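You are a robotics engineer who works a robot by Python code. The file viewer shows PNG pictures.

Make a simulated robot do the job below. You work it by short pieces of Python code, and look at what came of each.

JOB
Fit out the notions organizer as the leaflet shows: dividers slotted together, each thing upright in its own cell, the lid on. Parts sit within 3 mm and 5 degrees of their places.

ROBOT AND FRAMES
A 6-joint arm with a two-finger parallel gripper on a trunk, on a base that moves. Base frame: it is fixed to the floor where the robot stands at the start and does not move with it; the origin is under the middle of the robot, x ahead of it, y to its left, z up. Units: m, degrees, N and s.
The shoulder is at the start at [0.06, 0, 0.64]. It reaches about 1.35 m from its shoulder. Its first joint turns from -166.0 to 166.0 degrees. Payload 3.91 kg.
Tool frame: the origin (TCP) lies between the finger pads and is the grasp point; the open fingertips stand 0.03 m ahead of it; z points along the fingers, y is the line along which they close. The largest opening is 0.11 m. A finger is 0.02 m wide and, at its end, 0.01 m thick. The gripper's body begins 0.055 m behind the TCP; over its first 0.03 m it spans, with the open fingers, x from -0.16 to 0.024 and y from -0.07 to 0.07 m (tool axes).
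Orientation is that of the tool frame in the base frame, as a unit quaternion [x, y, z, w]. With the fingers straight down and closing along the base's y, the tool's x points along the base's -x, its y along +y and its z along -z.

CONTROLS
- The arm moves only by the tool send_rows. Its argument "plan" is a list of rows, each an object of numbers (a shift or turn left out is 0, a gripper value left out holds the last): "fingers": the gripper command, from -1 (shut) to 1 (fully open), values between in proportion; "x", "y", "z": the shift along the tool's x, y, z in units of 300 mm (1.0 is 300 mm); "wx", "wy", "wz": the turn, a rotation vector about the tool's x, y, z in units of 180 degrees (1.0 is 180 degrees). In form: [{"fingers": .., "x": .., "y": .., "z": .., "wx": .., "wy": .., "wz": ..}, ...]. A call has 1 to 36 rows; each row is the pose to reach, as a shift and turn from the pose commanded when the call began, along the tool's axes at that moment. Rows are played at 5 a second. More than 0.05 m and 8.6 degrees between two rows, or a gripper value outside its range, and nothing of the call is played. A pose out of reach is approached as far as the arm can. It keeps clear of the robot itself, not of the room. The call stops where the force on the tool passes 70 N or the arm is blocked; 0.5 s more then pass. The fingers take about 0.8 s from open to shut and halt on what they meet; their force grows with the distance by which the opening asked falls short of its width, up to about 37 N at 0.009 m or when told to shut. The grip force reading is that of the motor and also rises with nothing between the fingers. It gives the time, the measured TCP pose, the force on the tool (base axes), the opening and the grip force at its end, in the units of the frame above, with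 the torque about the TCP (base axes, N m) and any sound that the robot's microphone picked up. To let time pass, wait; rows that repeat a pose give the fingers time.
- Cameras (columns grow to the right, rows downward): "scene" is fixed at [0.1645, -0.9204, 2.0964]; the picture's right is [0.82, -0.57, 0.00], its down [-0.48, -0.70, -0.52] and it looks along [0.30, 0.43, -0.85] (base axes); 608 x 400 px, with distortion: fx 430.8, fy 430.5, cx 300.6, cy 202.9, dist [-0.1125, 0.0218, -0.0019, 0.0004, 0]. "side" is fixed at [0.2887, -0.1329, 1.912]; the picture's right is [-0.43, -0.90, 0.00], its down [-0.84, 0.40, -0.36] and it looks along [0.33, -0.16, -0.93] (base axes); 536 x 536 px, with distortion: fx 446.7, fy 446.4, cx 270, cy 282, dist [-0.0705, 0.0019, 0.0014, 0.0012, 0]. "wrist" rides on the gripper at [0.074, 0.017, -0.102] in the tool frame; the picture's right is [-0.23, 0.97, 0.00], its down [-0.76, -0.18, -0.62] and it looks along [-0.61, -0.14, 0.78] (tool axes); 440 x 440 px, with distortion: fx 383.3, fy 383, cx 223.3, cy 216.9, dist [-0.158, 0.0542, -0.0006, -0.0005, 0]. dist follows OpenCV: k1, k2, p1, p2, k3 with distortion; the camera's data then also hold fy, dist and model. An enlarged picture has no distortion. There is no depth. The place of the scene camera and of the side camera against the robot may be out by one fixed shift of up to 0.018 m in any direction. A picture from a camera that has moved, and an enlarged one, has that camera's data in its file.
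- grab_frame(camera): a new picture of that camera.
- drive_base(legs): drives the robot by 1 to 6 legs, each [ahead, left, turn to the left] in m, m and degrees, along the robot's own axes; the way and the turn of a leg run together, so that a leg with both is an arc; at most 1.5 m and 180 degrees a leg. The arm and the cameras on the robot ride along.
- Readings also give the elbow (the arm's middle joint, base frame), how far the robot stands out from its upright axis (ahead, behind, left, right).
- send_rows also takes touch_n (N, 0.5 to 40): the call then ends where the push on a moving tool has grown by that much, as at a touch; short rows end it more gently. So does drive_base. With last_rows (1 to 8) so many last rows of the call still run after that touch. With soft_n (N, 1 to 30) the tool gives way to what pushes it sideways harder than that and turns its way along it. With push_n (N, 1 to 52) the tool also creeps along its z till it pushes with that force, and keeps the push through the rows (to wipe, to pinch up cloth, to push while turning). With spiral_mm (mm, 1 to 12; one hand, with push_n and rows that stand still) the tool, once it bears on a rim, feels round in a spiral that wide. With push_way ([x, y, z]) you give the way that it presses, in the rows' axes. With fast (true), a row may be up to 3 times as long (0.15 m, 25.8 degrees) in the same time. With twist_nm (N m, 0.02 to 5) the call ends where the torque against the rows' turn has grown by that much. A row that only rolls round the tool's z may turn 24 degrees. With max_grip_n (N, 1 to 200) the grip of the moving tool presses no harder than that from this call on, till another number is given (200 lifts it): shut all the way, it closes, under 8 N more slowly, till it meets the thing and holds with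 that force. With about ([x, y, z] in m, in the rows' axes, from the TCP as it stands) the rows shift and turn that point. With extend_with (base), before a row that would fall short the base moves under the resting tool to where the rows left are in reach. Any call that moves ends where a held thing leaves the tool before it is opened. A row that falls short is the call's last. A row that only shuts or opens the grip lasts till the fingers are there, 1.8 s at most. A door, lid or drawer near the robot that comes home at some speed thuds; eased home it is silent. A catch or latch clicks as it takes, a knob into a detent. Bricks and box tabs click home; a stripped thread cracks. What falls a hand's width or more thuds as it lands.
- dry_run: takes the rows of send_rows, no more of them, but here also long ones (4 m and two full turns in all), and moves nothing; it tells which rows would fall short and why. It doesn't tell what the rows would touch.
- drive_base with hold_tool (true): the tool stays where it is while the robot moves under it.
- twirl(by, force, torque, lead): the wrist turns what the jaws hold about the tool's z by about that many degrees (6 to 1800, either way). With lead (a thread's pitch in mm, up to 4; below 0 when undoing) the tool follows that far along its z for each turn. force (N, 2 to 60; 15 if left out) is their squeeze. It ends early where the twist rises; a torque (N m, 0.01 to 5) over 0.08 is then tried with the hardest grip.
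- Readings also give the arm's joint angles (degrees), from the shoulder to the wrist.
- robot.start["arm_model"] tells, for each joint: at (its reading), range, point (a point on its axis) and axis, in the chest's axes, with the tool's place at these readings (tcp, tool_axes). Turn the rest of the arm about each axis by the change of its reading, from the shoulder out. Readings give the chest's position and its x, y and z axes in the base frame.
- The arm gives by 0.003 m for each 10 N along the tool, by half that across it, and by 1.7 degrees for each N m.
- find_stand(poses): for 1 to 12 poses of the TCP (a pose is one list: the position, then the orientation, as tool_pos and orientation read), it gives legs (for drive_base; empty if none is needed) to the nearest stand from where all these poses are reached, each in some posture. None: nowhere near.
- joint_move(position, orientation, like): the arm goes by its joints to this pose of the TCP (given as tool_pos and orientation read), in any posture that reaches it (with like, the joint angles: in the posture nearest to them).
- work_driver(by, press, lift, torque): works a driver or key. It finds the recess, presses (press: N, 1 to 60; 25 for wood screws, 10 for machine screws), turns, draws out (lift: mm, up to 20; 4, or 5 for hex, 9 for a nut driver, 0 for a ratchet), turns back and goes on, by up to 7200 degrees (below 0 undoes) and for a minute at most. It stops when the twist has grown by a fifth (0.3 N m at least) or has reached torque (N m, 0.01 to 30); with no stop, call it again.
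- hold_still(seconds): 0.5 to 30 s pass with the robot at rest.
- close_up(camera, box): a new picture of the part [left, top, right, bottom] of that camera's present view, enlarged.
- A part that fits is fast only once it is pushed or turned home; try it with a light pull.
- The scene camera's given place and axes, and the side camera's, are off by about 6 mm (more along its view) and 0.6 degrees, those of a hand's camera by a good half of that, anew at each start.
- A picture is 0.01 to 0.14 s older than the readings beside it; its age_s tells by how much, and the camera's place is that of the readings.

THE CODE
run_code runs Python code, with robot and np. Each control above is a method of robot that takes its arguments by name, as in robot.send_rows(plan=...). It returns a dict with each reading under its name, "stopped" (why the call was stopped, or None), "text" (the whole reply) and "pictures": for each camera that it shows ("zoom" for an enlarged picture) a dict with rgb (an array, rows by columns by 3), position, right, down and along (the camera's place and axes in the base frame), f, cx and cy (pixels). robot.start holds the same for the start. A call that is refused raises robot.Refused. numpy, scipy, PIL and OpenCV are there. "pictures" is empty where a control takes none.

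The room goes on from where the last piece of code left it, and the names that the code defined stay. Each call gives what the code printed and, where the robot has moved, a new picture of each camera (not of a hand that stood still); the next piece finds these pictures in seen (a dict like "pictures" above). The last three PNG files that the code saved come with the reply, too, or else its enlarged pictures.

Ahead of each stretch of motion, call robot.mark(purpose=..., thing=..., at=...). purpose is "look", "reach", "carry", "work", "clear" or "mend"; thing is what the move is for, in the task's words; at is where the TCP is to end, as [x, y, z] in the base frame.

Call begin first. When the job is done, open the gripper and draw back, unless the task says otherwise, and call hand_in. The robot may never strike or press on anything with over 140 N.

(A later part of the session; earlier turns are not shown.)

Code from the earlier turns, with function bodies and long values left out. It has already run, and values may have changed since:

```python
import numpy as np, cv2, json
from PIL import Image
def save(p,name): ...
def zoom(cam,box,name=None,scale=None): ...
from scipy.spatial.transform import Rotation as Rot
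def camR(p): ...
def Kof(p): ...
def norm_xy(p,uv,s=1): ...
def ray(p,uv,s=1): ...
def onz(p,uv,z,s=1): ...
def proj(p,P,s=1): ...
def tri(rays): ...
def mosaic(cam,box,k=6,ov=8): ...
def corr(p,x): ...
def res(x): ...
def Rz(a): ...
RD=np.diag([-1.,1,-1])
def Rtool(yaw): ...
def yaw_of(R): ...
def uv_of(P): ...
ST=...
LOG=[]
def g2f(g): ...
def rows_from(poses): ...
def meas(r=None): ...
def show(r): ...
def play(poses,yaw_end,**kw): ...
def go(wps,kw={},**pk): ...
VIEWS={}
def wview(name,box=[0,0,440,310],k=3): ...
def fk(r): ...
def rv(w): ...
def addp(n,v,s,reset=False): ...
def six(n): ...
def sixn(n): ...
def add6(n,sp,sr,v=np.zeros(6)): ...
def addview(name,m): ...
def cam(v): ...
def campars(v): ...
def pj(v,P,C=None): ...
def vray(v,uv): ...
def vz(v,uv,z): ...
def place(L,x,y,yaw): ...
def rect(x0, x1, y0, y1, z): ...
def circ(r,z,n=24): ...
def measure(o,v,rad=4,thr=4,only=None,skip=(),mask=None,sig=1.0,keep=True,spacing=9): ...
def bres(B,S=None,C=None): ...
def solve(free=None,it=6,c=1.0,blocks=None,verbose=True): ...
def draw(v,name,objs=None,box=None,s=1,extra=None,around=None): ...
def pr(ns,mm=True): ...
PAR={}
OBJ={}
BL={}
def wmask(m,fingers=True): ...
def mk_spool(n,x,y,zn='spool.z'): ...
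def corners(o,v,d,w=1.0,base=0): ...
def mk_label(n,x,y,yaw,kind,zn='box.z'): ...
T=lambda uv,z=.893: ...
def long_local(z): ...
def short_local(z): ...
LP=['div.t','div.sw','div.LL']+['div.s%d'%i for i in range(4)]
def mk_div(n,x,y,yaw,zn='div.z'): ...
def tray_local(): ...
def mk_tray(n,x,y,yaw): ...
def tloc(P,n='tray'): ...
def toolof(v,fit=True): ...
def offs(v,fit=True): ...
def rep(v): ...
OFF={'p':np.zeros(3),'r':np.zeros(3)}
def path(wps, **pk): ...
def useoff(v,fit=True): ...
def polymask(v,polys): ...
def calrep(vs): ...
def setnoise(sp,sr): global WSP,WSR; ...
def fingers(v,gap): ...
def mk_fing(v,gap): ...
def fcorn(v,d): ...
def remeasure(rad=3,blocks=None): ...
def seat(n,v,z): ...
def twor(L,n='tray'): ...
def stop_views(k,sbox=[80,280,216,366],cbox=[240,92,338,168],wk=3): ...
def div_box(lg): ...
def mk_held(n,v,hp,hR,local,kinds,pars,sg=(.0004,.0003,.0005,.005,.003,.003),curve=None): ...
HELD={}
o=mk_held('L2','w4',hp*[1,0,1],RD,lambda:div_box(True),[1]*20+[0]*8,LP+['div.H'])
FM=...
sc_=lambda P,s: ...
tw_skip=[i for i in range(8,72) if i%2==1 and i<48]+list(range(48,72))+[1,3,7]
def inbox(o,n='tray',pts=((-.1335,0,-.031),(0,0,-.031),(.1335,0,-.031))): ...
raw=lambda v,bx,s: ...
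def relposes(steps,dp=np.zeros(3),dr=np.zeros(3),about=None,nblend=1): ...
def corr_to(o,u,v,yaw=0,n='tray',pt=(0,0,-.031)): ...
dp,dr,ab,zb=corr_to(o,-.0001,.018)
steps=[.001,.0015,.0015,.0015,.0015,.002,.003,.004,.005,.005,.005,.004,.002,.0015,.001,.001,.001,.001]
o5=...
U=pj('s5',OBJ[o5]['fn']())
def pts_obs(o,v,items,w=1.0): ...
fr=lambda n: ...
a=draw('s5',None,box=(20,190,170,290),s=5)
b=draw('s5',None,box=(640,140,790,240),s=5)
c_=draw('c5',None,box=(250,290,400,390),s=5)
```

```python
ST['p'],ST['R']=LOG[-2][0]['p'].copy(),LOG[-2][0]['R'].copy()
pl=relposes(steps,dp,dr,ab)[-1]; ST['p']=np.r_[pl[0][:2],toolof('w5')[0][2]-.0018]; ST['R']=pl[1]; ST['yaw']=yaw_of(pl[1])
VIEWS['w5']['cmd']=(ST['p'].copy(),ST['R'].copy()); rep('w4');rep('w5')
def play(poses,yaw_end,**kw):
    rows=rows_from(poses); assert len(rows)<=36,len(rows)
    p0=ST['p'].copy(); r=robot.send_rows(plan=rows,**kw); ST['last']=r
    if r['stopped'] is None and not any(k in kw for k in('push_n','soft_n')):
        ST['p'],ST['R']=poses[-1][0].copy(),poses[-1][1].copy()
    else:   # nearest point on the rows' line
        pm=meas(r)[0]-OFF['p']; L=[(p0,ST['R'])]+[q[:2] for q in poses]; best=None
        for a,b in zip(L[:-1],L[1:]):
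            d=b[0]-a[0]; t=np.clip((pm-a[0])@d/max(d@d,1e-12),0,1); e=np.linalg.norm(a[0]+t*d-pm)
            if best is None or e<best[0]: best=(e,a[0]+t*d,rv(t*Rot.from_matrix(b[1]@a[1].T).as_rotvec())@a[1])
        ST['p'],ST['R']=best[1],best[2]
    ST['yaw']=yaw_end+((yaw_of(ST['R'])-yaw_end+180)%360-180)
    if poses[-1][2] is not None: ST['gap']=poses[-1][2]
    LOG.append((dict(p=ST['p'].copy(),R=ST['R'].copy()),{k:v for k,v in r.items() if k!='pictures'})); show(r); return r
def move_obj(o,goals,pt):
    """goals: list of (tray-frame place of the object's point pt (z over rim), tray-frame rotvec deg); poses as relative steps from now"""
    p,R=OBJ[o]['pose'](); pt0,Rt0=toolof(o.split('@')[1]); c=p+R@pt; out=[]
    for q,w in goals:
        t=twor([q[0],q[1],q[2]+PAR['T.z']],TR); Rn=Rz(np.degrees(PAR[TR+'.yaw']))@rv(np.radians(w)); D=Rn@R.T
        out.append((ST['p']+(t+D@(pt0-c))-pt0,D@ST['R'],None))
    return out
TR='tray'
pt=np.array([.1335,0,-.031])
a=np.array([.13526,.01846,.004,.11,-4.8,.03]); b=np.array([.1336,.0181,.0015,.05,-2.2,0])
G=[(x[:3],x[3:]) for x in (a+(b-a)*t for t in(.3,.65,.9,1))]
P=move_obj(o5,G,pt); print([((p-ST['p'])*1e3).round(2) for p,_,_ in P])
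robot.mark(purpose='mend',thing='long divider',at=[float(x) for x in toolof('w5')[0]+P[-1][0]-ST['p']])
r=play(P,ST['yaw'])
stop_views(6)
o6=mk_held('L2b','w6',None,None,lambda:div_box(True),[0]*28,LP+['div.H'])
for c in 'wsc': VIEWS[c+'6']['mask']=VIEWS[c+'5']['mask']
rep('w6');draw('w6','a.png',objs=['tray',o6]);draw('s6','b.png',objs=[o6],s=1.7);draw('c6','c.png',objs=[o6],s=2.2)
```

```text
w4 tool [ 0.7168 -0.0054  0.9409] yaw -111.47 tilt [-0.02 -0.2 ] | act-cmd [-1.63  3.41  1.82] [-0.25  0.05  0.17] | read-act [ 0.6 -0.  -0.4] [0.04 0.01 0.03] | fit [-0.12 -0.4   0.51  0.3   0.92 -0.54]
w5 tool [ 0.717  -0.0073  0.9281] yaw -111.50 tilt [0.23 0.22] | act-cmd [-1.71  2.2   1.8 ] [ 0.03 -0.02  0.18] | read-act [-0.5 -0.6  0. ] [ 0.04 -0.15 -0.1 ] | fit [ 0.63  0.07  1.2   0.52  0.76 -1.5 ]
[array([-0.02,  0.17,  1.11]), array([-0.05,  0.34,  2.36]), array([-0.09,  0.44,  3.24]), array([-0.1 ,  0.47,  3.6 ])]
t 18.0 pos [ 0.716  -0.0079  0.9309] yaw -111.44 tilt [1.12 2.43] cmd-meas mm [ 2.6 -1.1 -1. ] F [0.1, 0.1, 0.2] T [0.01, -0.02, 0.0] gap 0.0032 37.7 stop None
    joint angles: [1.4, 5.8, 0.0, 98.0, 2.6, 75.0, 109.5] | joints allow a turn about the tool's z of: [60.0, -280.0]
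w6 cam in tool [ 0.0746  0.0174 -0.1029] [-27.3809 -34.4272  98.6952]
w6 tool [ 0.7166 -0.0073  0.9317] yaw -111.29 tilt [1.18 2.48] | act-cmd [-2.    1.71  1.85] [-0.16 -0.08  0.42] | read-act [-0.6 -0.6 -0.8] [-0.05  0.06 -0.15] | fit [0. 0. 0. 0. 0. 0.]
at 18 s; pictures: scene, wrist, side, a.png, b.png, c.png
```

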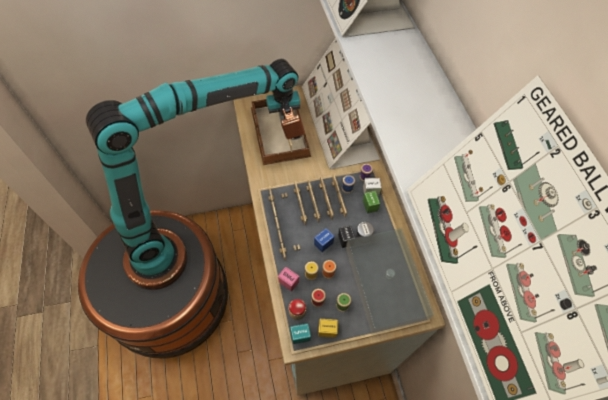

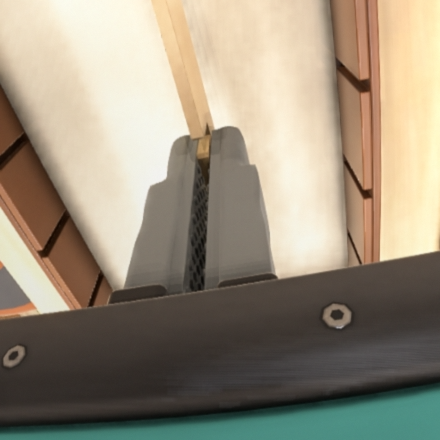

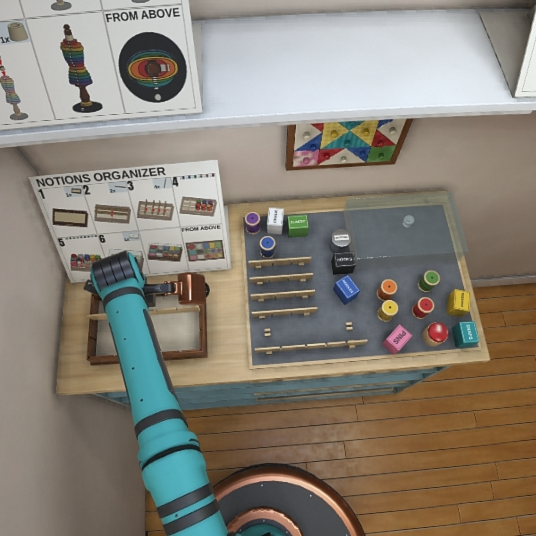

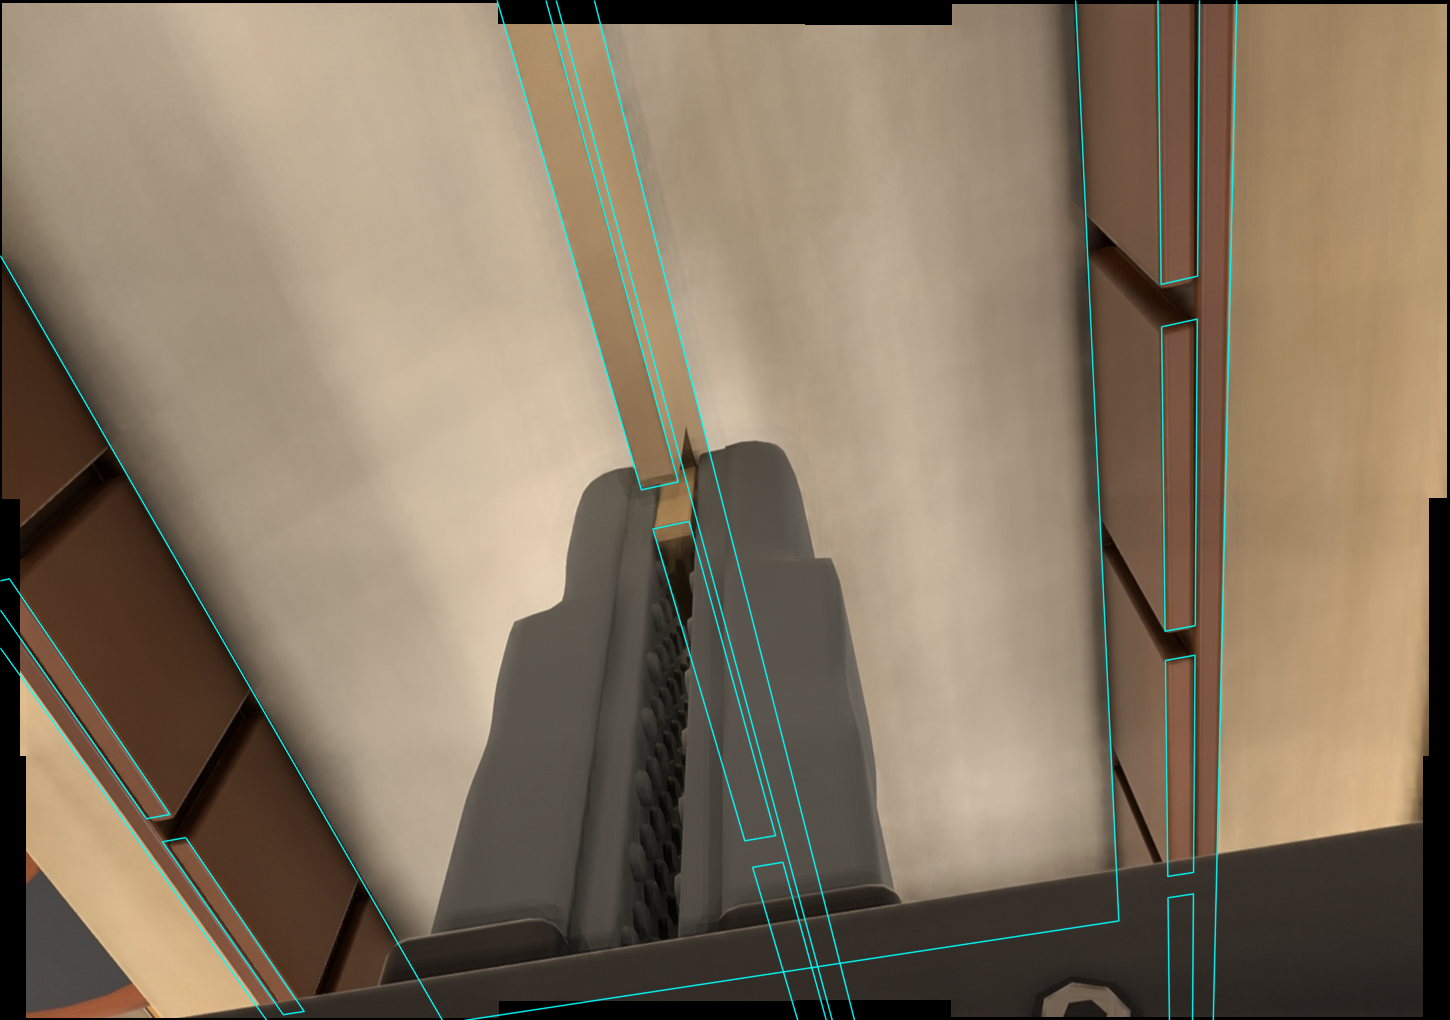

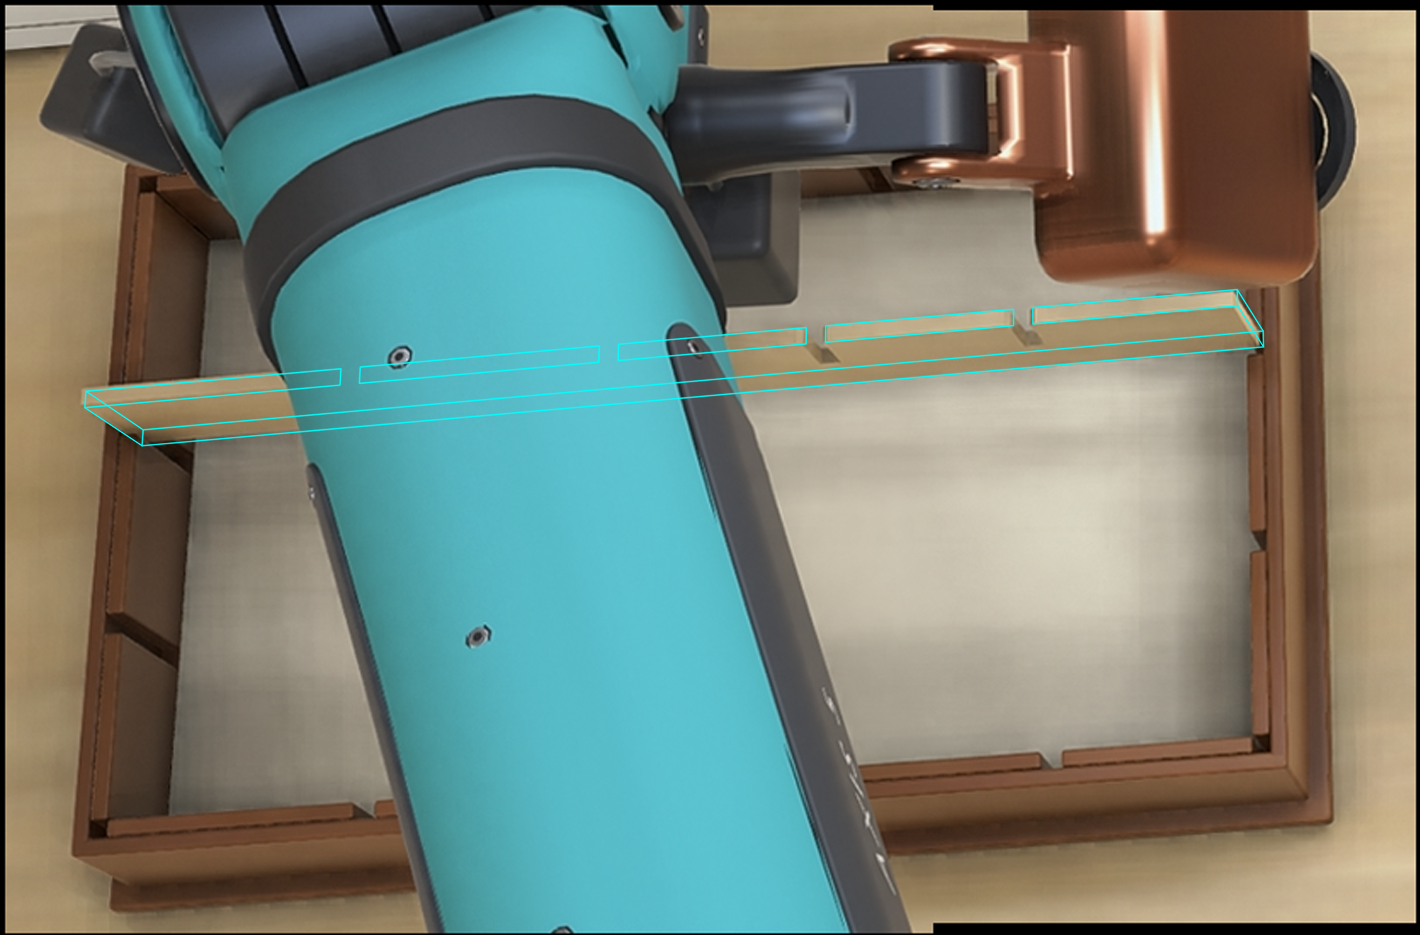

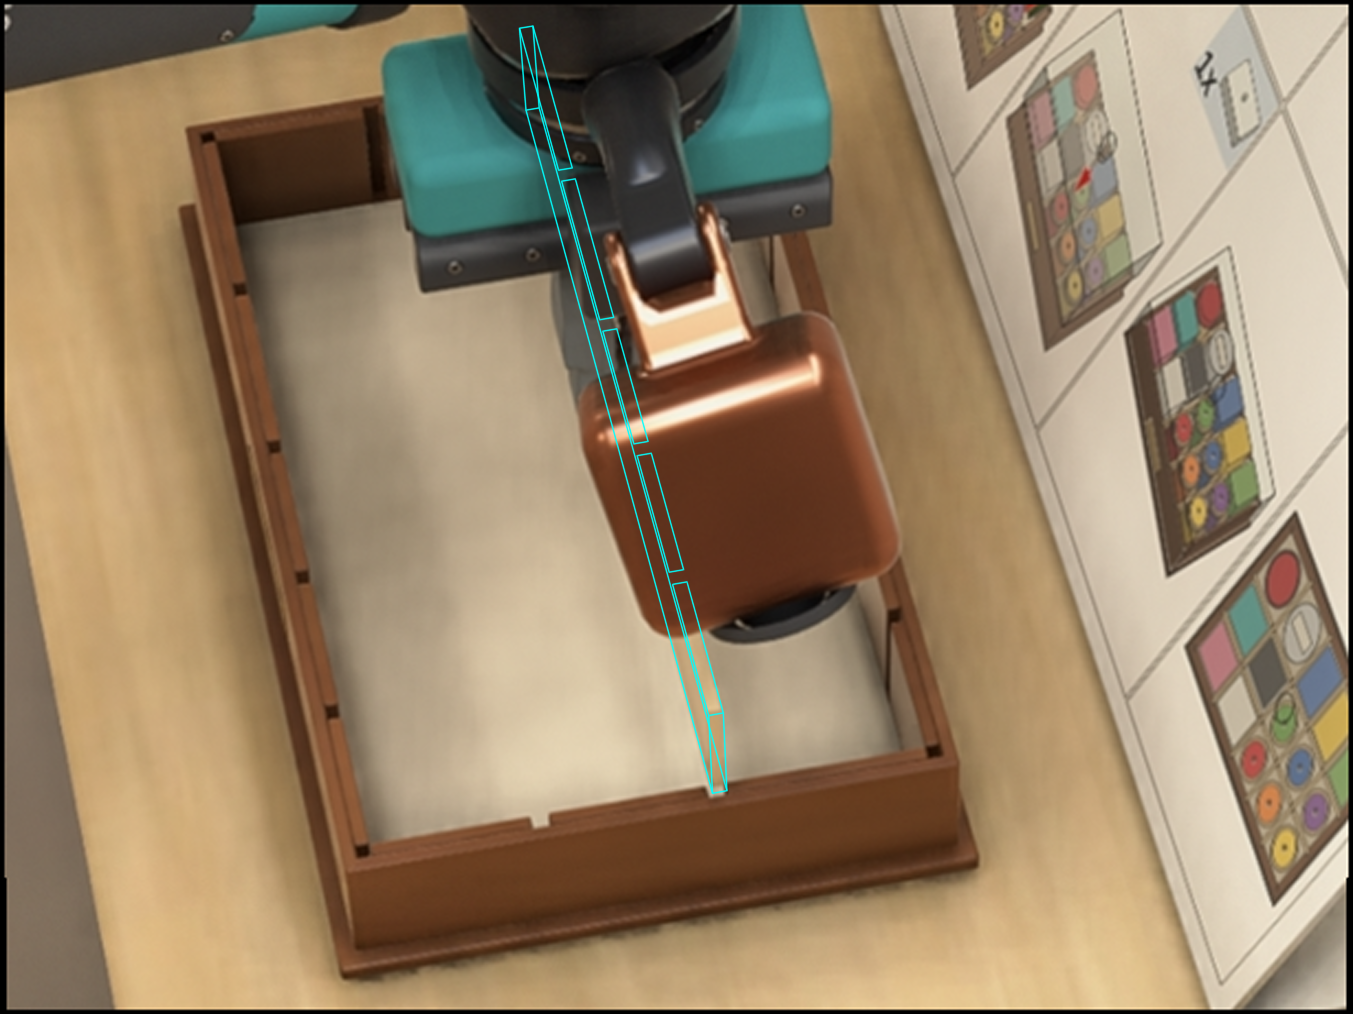

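```python
def automask(v,w):
    m=VIEWS[v]; im=m['rgb'].astype(int); mk=((im[...,1]>im[...,0]+25)&(im[...,2]>im[...,0]+15)).astype(np.uint8)
    mk=cv2.morphologyEx(mk,cv2.MORPH_CLOSE,np.ones((31,31),np.uint8))
    p,R=toolof(w)
    for (x0,x1),(y0,y1),(z0,z1) in[((-.155,-.085),(-.036,.036),(-.11,-.06)),((-.09,0),(-.02,.02),(-.14,-.08)),((-.022,.022),(-.068,.068),(-.14,-.055)),((-.012,.012),(-.02,.02),(-.06,.024))]:
        U=pj(v,p+np.array([(x,y,z) for x in(x0,x1) for y in(y0,y1) for z in(z0,z1)])@R.T); cv2.fillConvexPoly(mk,cv2.convexHull(U.astype(np.int32)),1)
    m['mask']=mk>0
def fit_long(k,o,h):
    w,s,c='w%s'%k,'s%s'%k,'c%s'%k; automask(s,w);automask(c,w); polymask(w,FM)
    fr=lambda n:n.startswith((h+'h',w+'_'))
    measure(TR,w,rad=9,thr=2,skip=tw_skip,spacing=14); measure(o,w,rad=4,thr=1.5,only=[0,2,4,6,8,10,12,14],spacing=14); solve(c=4,free=fr,verbose=False)
    for rad in(3,2):
        measure(TR,w,rad=rad+1,thr=2,skip=tw_skip,spacing=14)
        measure(o,s,rad=rad,thr=2,only=list(range(0,20,2))+[3,17,20,24,27],spacing=5)
        measure(o,c,rad=rad,thr=2,only=[12,14,16,17,18,20,26,27],spacing=5)
        solve(c=1.5,free=fr,verbose=rad==2)
    inbox(o,TR); rep(w); pr(sixn(h+'h'))
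def endpics(k,o,name,L=.1335):
    p,R=OBJ[o]['pose'](); rows=[]
    for v,x in(('s',-L),('s',L),('c',L)):
        u=pj(v+str(k),p+R@[x,0,-.02]).astype(int); H,W=VIEWS[v+str(k)]['rgb'].shape[:2]; u=np.clip(u,[50,50],[W-50,H-50]); bx=(u[0]-50,u[1]-50,u[0]+50,u[1]+50)
        rows.append(np.vstack([draw(v+str(k),None,box=bx,s=5),raw(v+str(k),bx,5)]))
    Image.fromarray(np.hstack(rows)).save(name)
fit_long(6,o6,'L2b'); endpics(6,o6,'b.png'); rep('w5'); inbox(o5)
```

```text
fit: n 488 median |r| 0.22 px, >1.5px 2.7%
in tray (mm): [[-133.29, 18.17, -8.86], [0.09, 18.22, -3.22], [133.47, 18.28, 2.42]] rot [ 0.08 -2.42  0.02]
w6 tool [ 0.7171 -0.0066  0.9321] yaw -111.48 tilt [1.09 2.46] | act-cmd [-1.53  2.39  2.18] [-0.18  0.01  0.23] | read-act [-1.1 -1.3 -1.2] [-0.04 -0.03  0.04] | fit [ 0.83  0.58  0.25 -0.26  1.59 -3.27]
L2bh0 1.40(0.12), L2bh1 -0.02(0.02), L2bh2 -0.27(0.09), L2bh3 0.62(2.07), L2bh4 -89.27(1.28), L2bh5 1.06(0.38)
w5 tool [ 0.717  -0.0073  0.9281] yaw -111.50 tilt [0.23 0.22] | act-cmd [-1.71  2.2   1.8 ] [ 0.03 -0.02  0.18] | read-act [-0.5 -0.6  0. ] [ 0.04 -0.15 -0.1 ] | fit [ 0.63  0.07  1.2   0.52  0.76 -1.5 ]
in tray (mm): [[-130.78, 18.4, -18.4], [2.25, 18.4, -7.17], [135.27, 18.41, 4.06]] rot [ 0.1  -4.82  0.01]
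at 18 s; pictures: b.png
```

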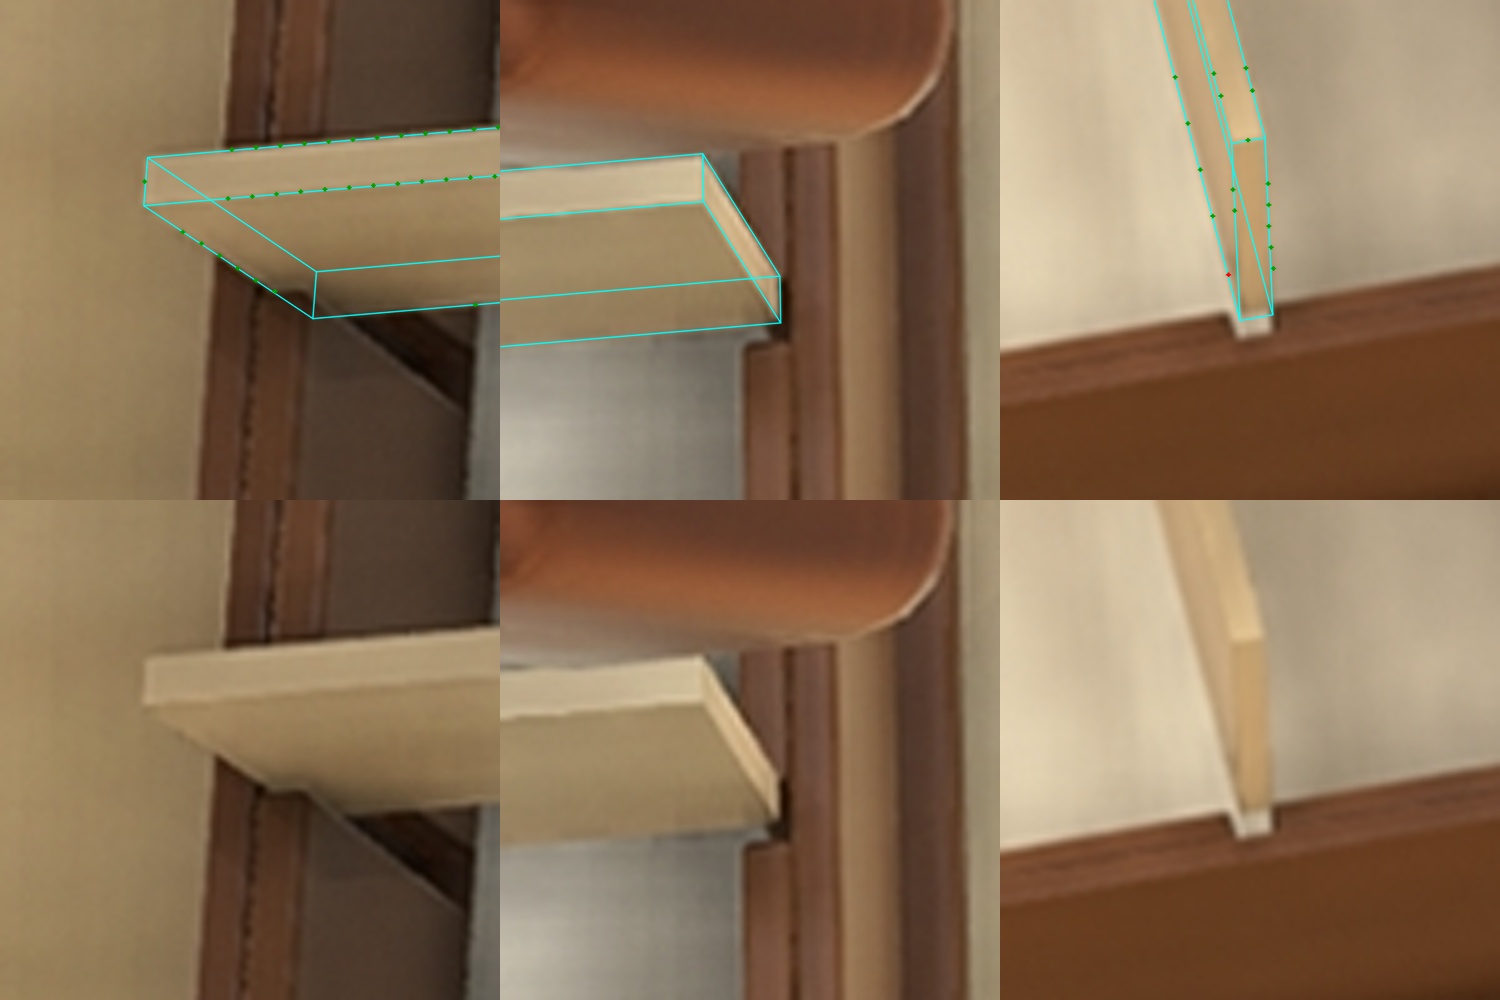

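```python
a=np.array([.00009,.01822,-.00322,.08,-2.42,.02]); b=np.array([-.00005,.01805,-.009,.0,0,0.0])
G=[(x[:3],x[3:]) for x in (a+(b-a)*t for t in np.linspace(0,1,8)[1:])]
for z in (-.012,-.016,-.020,-.024,-.028,-.031,-.033,-.0345,-.0355,-.0365,-.0372): G.append((np.array([-.00005,.01805,z]),np.zeros(3)))
P=move_obj(o6,G,np.array([0,0,-.031]))
robot.mark(purpose='carry',thing='long divider',at=[float(x) for x in toolof('w6')[0]+P[-1][0]-ST['p']])
OFF['p']=np.array([-.0016,.0023,.0019])
r=play(P,ST['yaw'],touch_n=2.5)
stop_views(7)
o7=mk_held('L2b','w7',None,None,lambda:div_box(True),[0]*28,LP+['div.H'])
rep('w7');draw('w7','a.png',objs=['tray',o7]);draw('s7','b.png',objs=[o7],s=1.7)
```

```text
t 20.6 pos [ 0.716  -0.0087  0.9227] yaw -111.43 tilt [2.15 4.37] cmd-meas mm [ 2.  -1.5 -1.9] F [-0.2, 0.7, -0.1] T [0.01, 0.04, 0.01] gap 0.0032 37.2 stop stopped in row 10: the force on the tool changed by as much as was asked; the commanded pose now lies on the row's line, as far along as the tool got
    joint angles: [2.2, 5.6, 0.0, 99.2, 4.7, 73.0, 108.0] | joints allow a turn about the tool's z of: [60.0, -280.0] | stopped in row 10: the force on the tool changed by as much as was asked; the commanded pose now lies on the row's line, as far along as the tool got
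w7 cam in tool [ 0.0736  0.0182 -0.1021] [-27.2437 -34.5965  98.7921]
w7 tool [ 0.7166 -0.009   0.9227] yaw -111.43 tilt [2.07 4.48] | act-cmd [-1.38  1.18  1.95] [-0.44 -0.17  0.28] | read-act [-0.6  0.3 -0. ] [-0.11 -0.07 -0.  ] | fit [0. 0. 0. 0. 0. 0.]
at 21 s; pictures: scene, wrist, side, a.png, b.png
```

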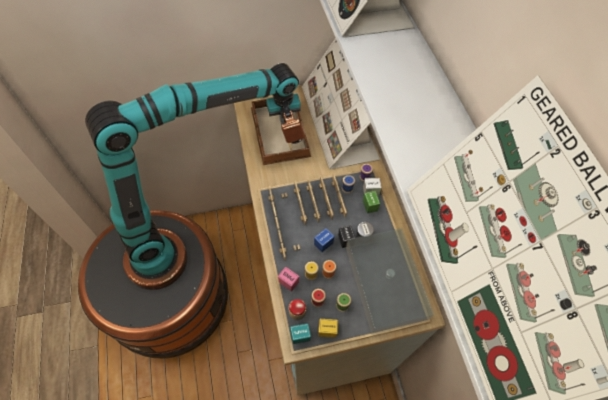

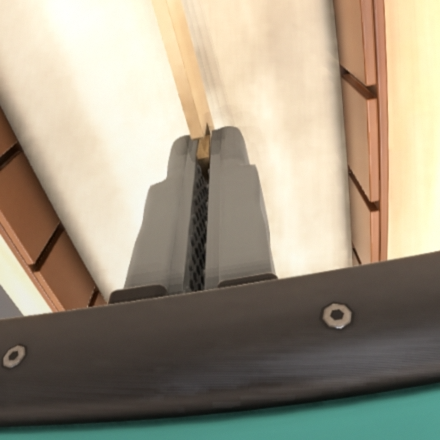

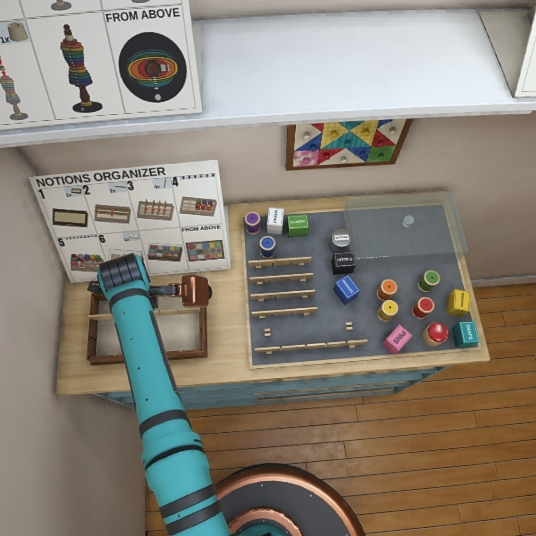

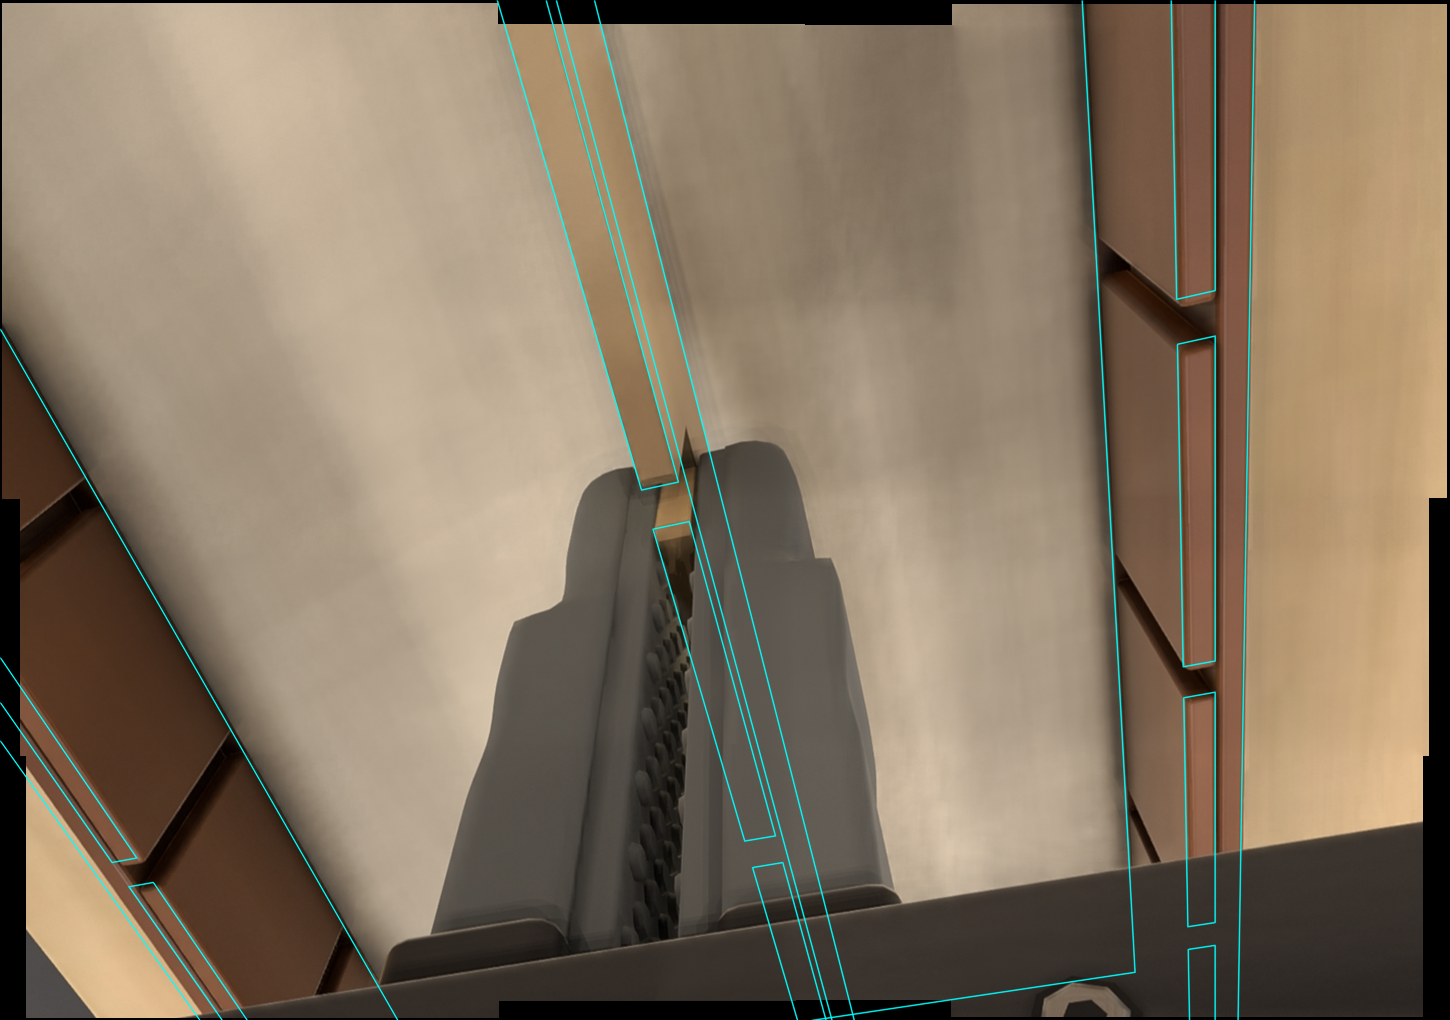

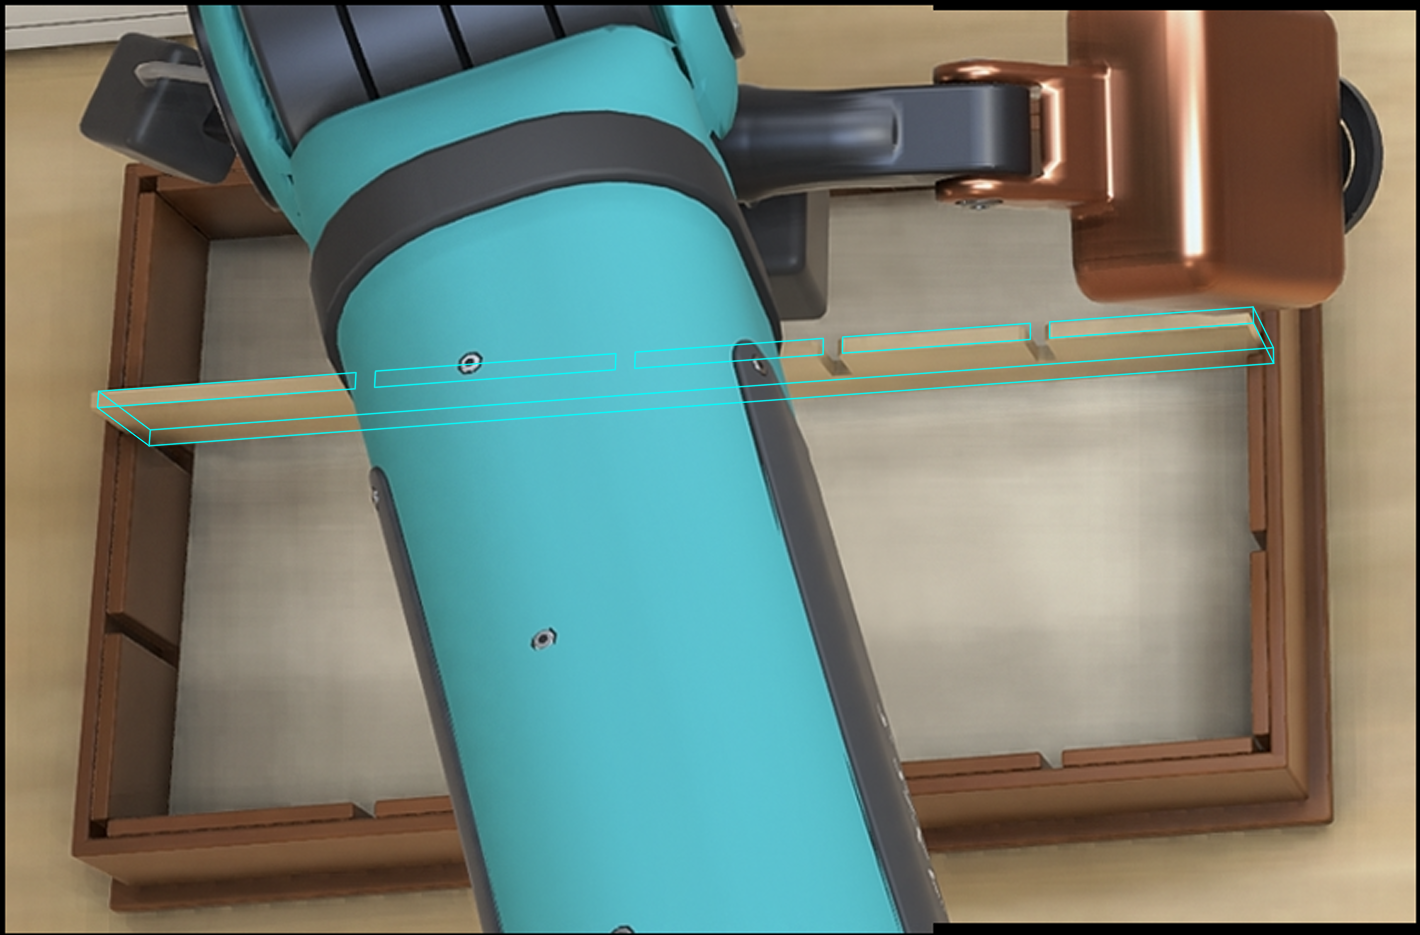

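```python
fit_long(7,o7,'L2b')
p,R=OBJ[o7]['pose'](); z0=(p+R@[0,0,-.031])[2]-PAR['T.z']; print(z0)
zs=np.r_[np.arange(z0-.003,-.032,-.003),-.0335,-.035,-.036,-.037,-.038,-.039]
P=relposes(-np.diff(np.r_[z0,zs]))
r=play(P,ST['yaw'],touch_n=8)
```

```text
fit: n 623 median |r| 0.19 px, >1.5px 2.4%
in tray (mm): [[-133.63, 18.44, -12.43], [-0.13, 18.38, -11.94], [133.37, 18.33, -11.45]] rot [ 0.28 -0.21 -0.02]
w7 tool [ 0.7167 -0.0077  0.9233] yaw -111.50 tilt [2.11 4.43] | act-cmd [-1.3   2.52  2.51] [-0.49 -0.2   0.22] | read-act [-0.7 -1.  -0.6] [-0.07 -0.04  0.06] | fit [ 0.07  1.38  0.54 -0.76 -0.55 -1.15]
L2bh0 1.40(0.09), L2bh1 -0.02(0.02), L2bh2 -0.25(0.07), L2bh3 0.85(1.77), L2bh4 -89.24(1.03), L2bh5 1.27(0.29)
-0.011942539053349077
t 23.2 pos [ 0.7156 -0.0093  0.9003] yaw -111.53 tilt [2.15 4.78] cmd-meas mm [ 2.4 -0.9 -6.6] F [-1.5, 0.8, 7.5] T [-0.1, 0.1, -0.02] gap 0.0032 36.9 stop None
    joint angles: [2.3, 6.1, 0.0, 101.1, 5.1, 70.7, 107.6] | joints allow a turn about the tool's z of: [60.0, -280.0]
at 23 s; pictures: scene, wrist, side
```

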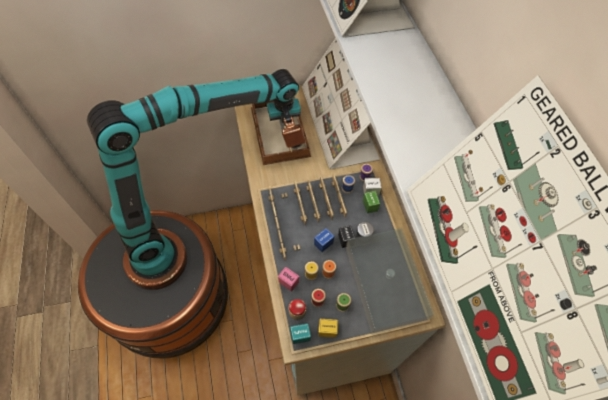

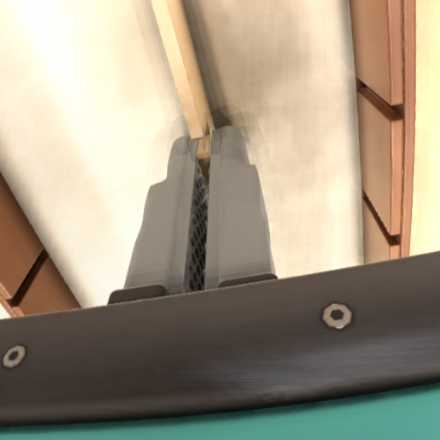

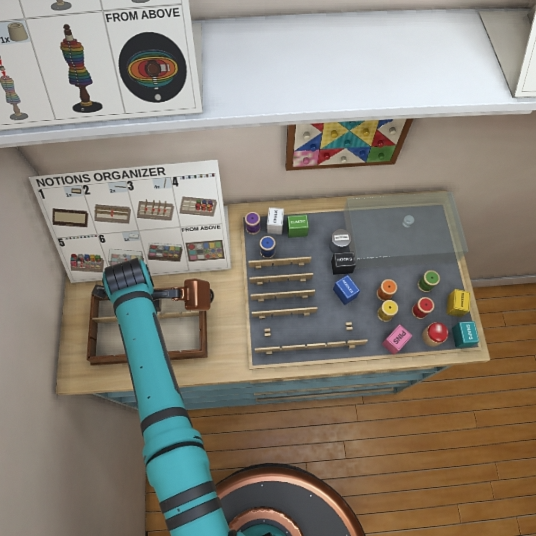

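```python
def release(gap,up=.0): return [(ST['p']+[0,0,up],ST['R'],gap)]
robot.mark(purpose='clear',thing='long divider',at=[.716,-.009,.95])
r=play(release(.02,.002),ST['yaw'])
OFF['p']=np.array([-.0009,.0018,.0014]);OFF['r']=np.radians([-.05,.05,.1])
tg=np.array([PAR['L1.x'],PAR['L1.y'],.900]); yw=np.degrees(PAR['L1.yaw']); print(tg,yw)
robot.mark(purpose='reach',thing='long divider',at=[float(x) for x in tg])
here=ST['p']+OFF['p']
r=go([(here+[0,0,.065],yw,.022),(tg+[0,0,.065],yw,.022),(tg,yw,.02)],rad=.035,end_step=.005)
stop_views(8); rep('w8')
draw('w8','a.png',objs=['L1','S1','S2','mat']); draw('s8','b.png',objs=['tray'],s=1.7)
```

```text
t 24.1 pos [ 0.7159 -0.0084  0.8982] yaw -111.53 tilt [2.05 4.72] cmd-meas mm [ 2.1 -1.8 -2.5] F [-0.6, 0.2, 0.6] T [-0.01, -0.02, 0.05] gap 0.0201 0.2 stop None
    joint angles: [2.3, 6.1, 0.0, 101.2, 5.1, 70.7, 107.7] | joints allow a turn about the tool's z of: [60.0, -280.0]
[ 0.4779 -0.3327  0.9   ] -111.37778404173608
t 28.4 pos [ 0.4776 -0.3339  0.9015] yaw -111.51 tilt [ 0.19 -0.28] cmd-meas mm [ 1.2 -0.6 -2.9] F [-0.7, -0.9, 0.3] T [0.01, 0.0, 0.0] gap 0.0204 0.2 stop None
    joint angles: [38.8, -4.8, 0.0, 112.9, 0.1, 71.5, 72.7] | joints allow a turn about the tool's z of: [100.0, -240.0]
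w8 cam in tool [ 0.0742  0.0176 -0.1022] [-27.2808 -34.4307  98.705 ]
w8 tool [ 0.4782 -0.3335  0.9015] yaw -111.38 tilt [ 0.23 -0.15] | act-cmd [-0.62  1.03  2.89] [-0.2  -0.18  0.1 ] | read-act [-0.6 -0.4  0. ] [-0.14  0.03 -0.13] | fit [0. 0. 0. 0. 0. 0.]
at 28 s; pictures: scene, wrist, side, a.png, b.png
```

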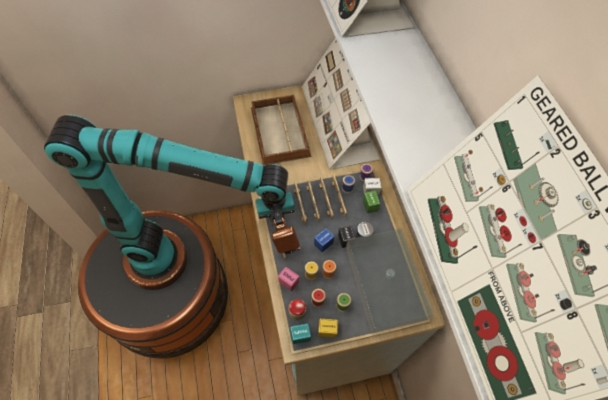

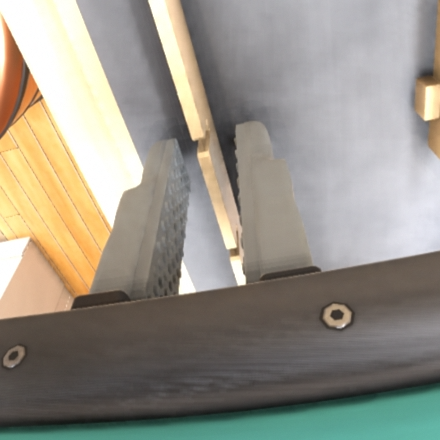

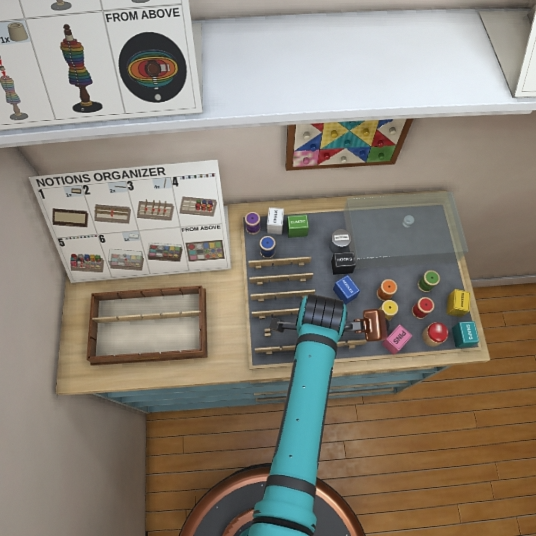

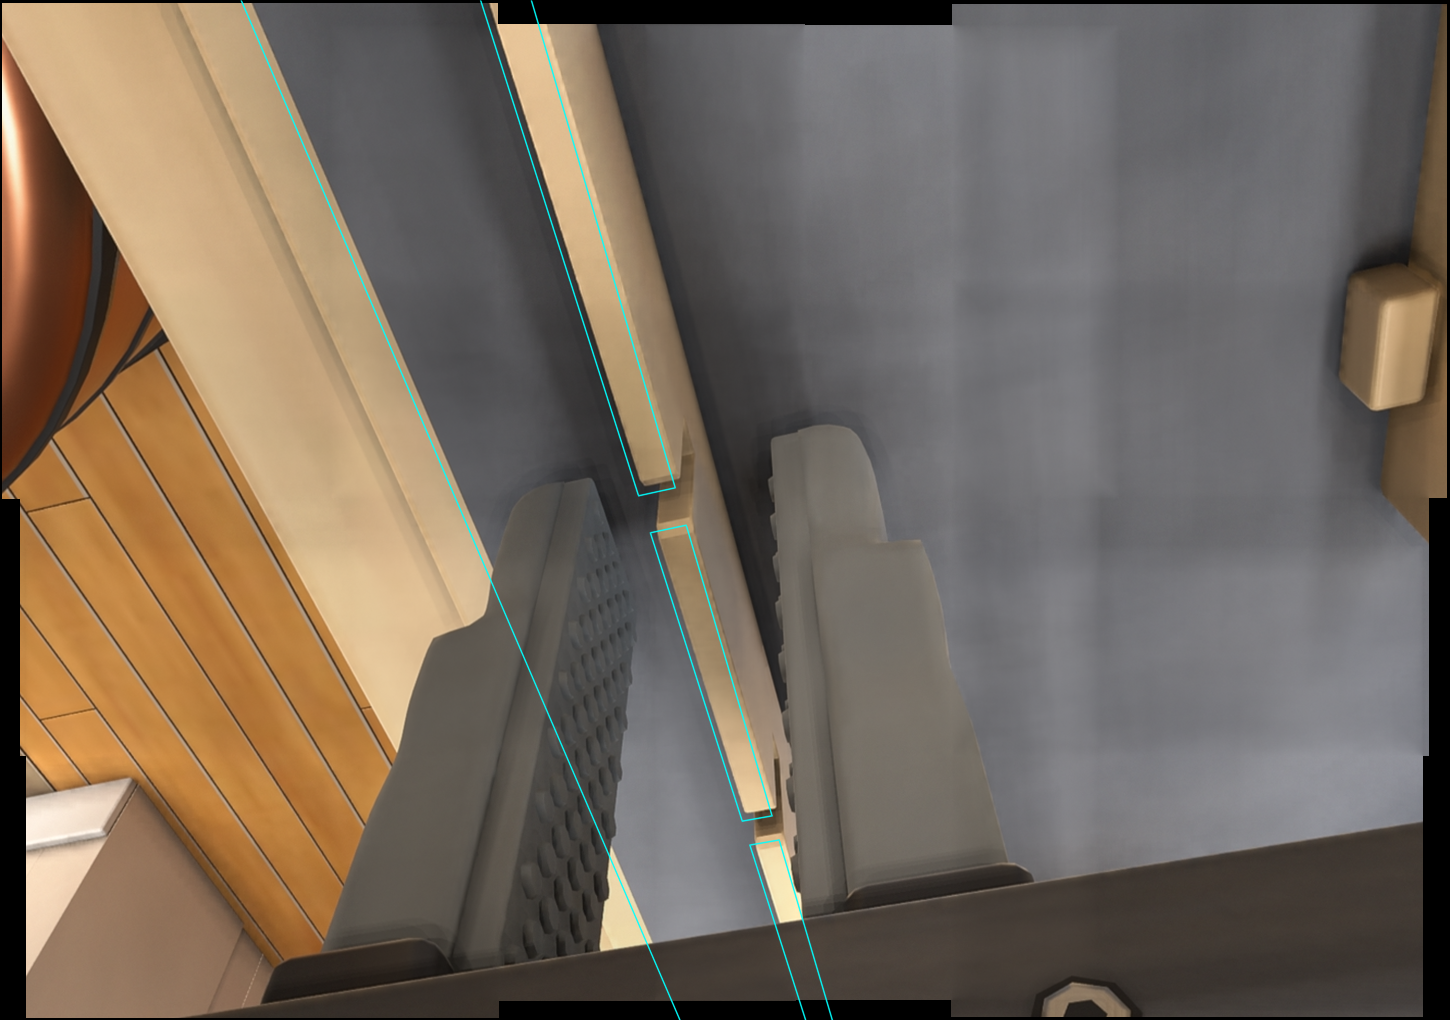

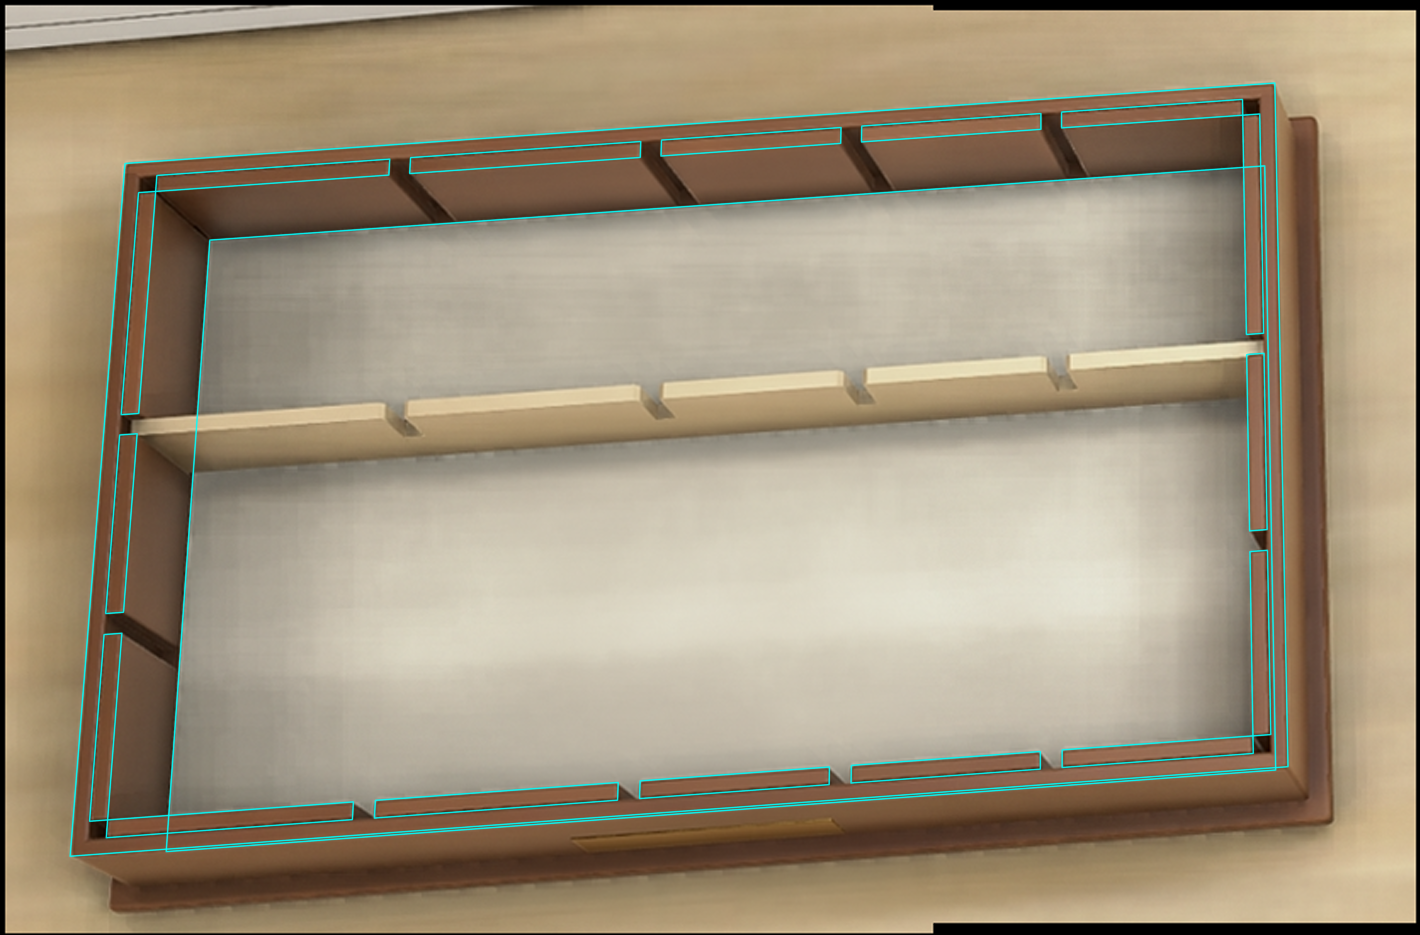

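```python
def fingmask(v,gap):
    m=VIEWS[v]; p,R=toolof(v); mk=np.zeros(m['rgb'].shape[:2],np.uint8)
    for s in(-1,1):
        for (y0,y1),(z0,z1),w in[((-.0003,.0115),(-.03,.0255),.0108),((-.0003,.019),(-.045,.002),.0115)]:
            U=pj(v,p+np.array([(x,s*(gap/2+y),z) for x in(-w,w) for y in(y0,y1) for z in(z0,z1)])@R.T); cv2.fillConvexPoly(mk,cv2.convexHull(U.astype(np.int32)),1)
    wmask(m,False); m['mask']|=mk>0
fingmask('w8',.0204)
# slot walls of the long divider: vertical edges, seen against the mat or each other
def slot_edges():
    S=[]
    for i in range(4):
        for sx in(-1,1):
            for sy in(-1,1):
                x=PAR['div.s%d'%i]+sx*PAR['div.sw2']/2; y=sy*PAR['div.t']/2; S.append([(x,y,-.002),(x,y,-.015)])
    return np.array(S)
addp('div.sw2',.0046,.0005)
m=VIEWS['s8']
for n in ('L1','mat','S1'): measure(n,'w8',rad=12,only=[i for i in range(20) if i%2==0] if n=='L1' else [0] if n=='mat' else [0,2],thr=4,spacing=4 if n=='mat' else 12)
solve(c=4,free=sixn('w8_'));remeasure(3,[k for k in BL if k[1]=='w8']);solve(free=sixn('w8_')); rep('w8')
S=OBJ['L1']['fn']()
draw('w8','a.png',box=(550,380,900,950),s=2.4); Image.fromarray(raw('w3',(550,380,900,950),2.4)).save('b.png')
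```

```text
fit: n 97 median |r| 0.28 px, >1.5px 0.0%
fit: n 99 median |r| 0.28 px, >1.5px 0.0%
w8 tool [ 0.4778 -0.3334  0.9027] yaw -111.38 tilt [ 0.11 -0.14] | act-cmd [-1.01  1.11  4.15] [-0.19 -0.06  0.09] | read-act [-0.2 -0.5 -1.2] [-0.14 -0.08 -0.12] | fit [-0.18  0.07  1.17  0.07  2.02 -0.09]
at 28 s; pictures: a.png, b.png
```

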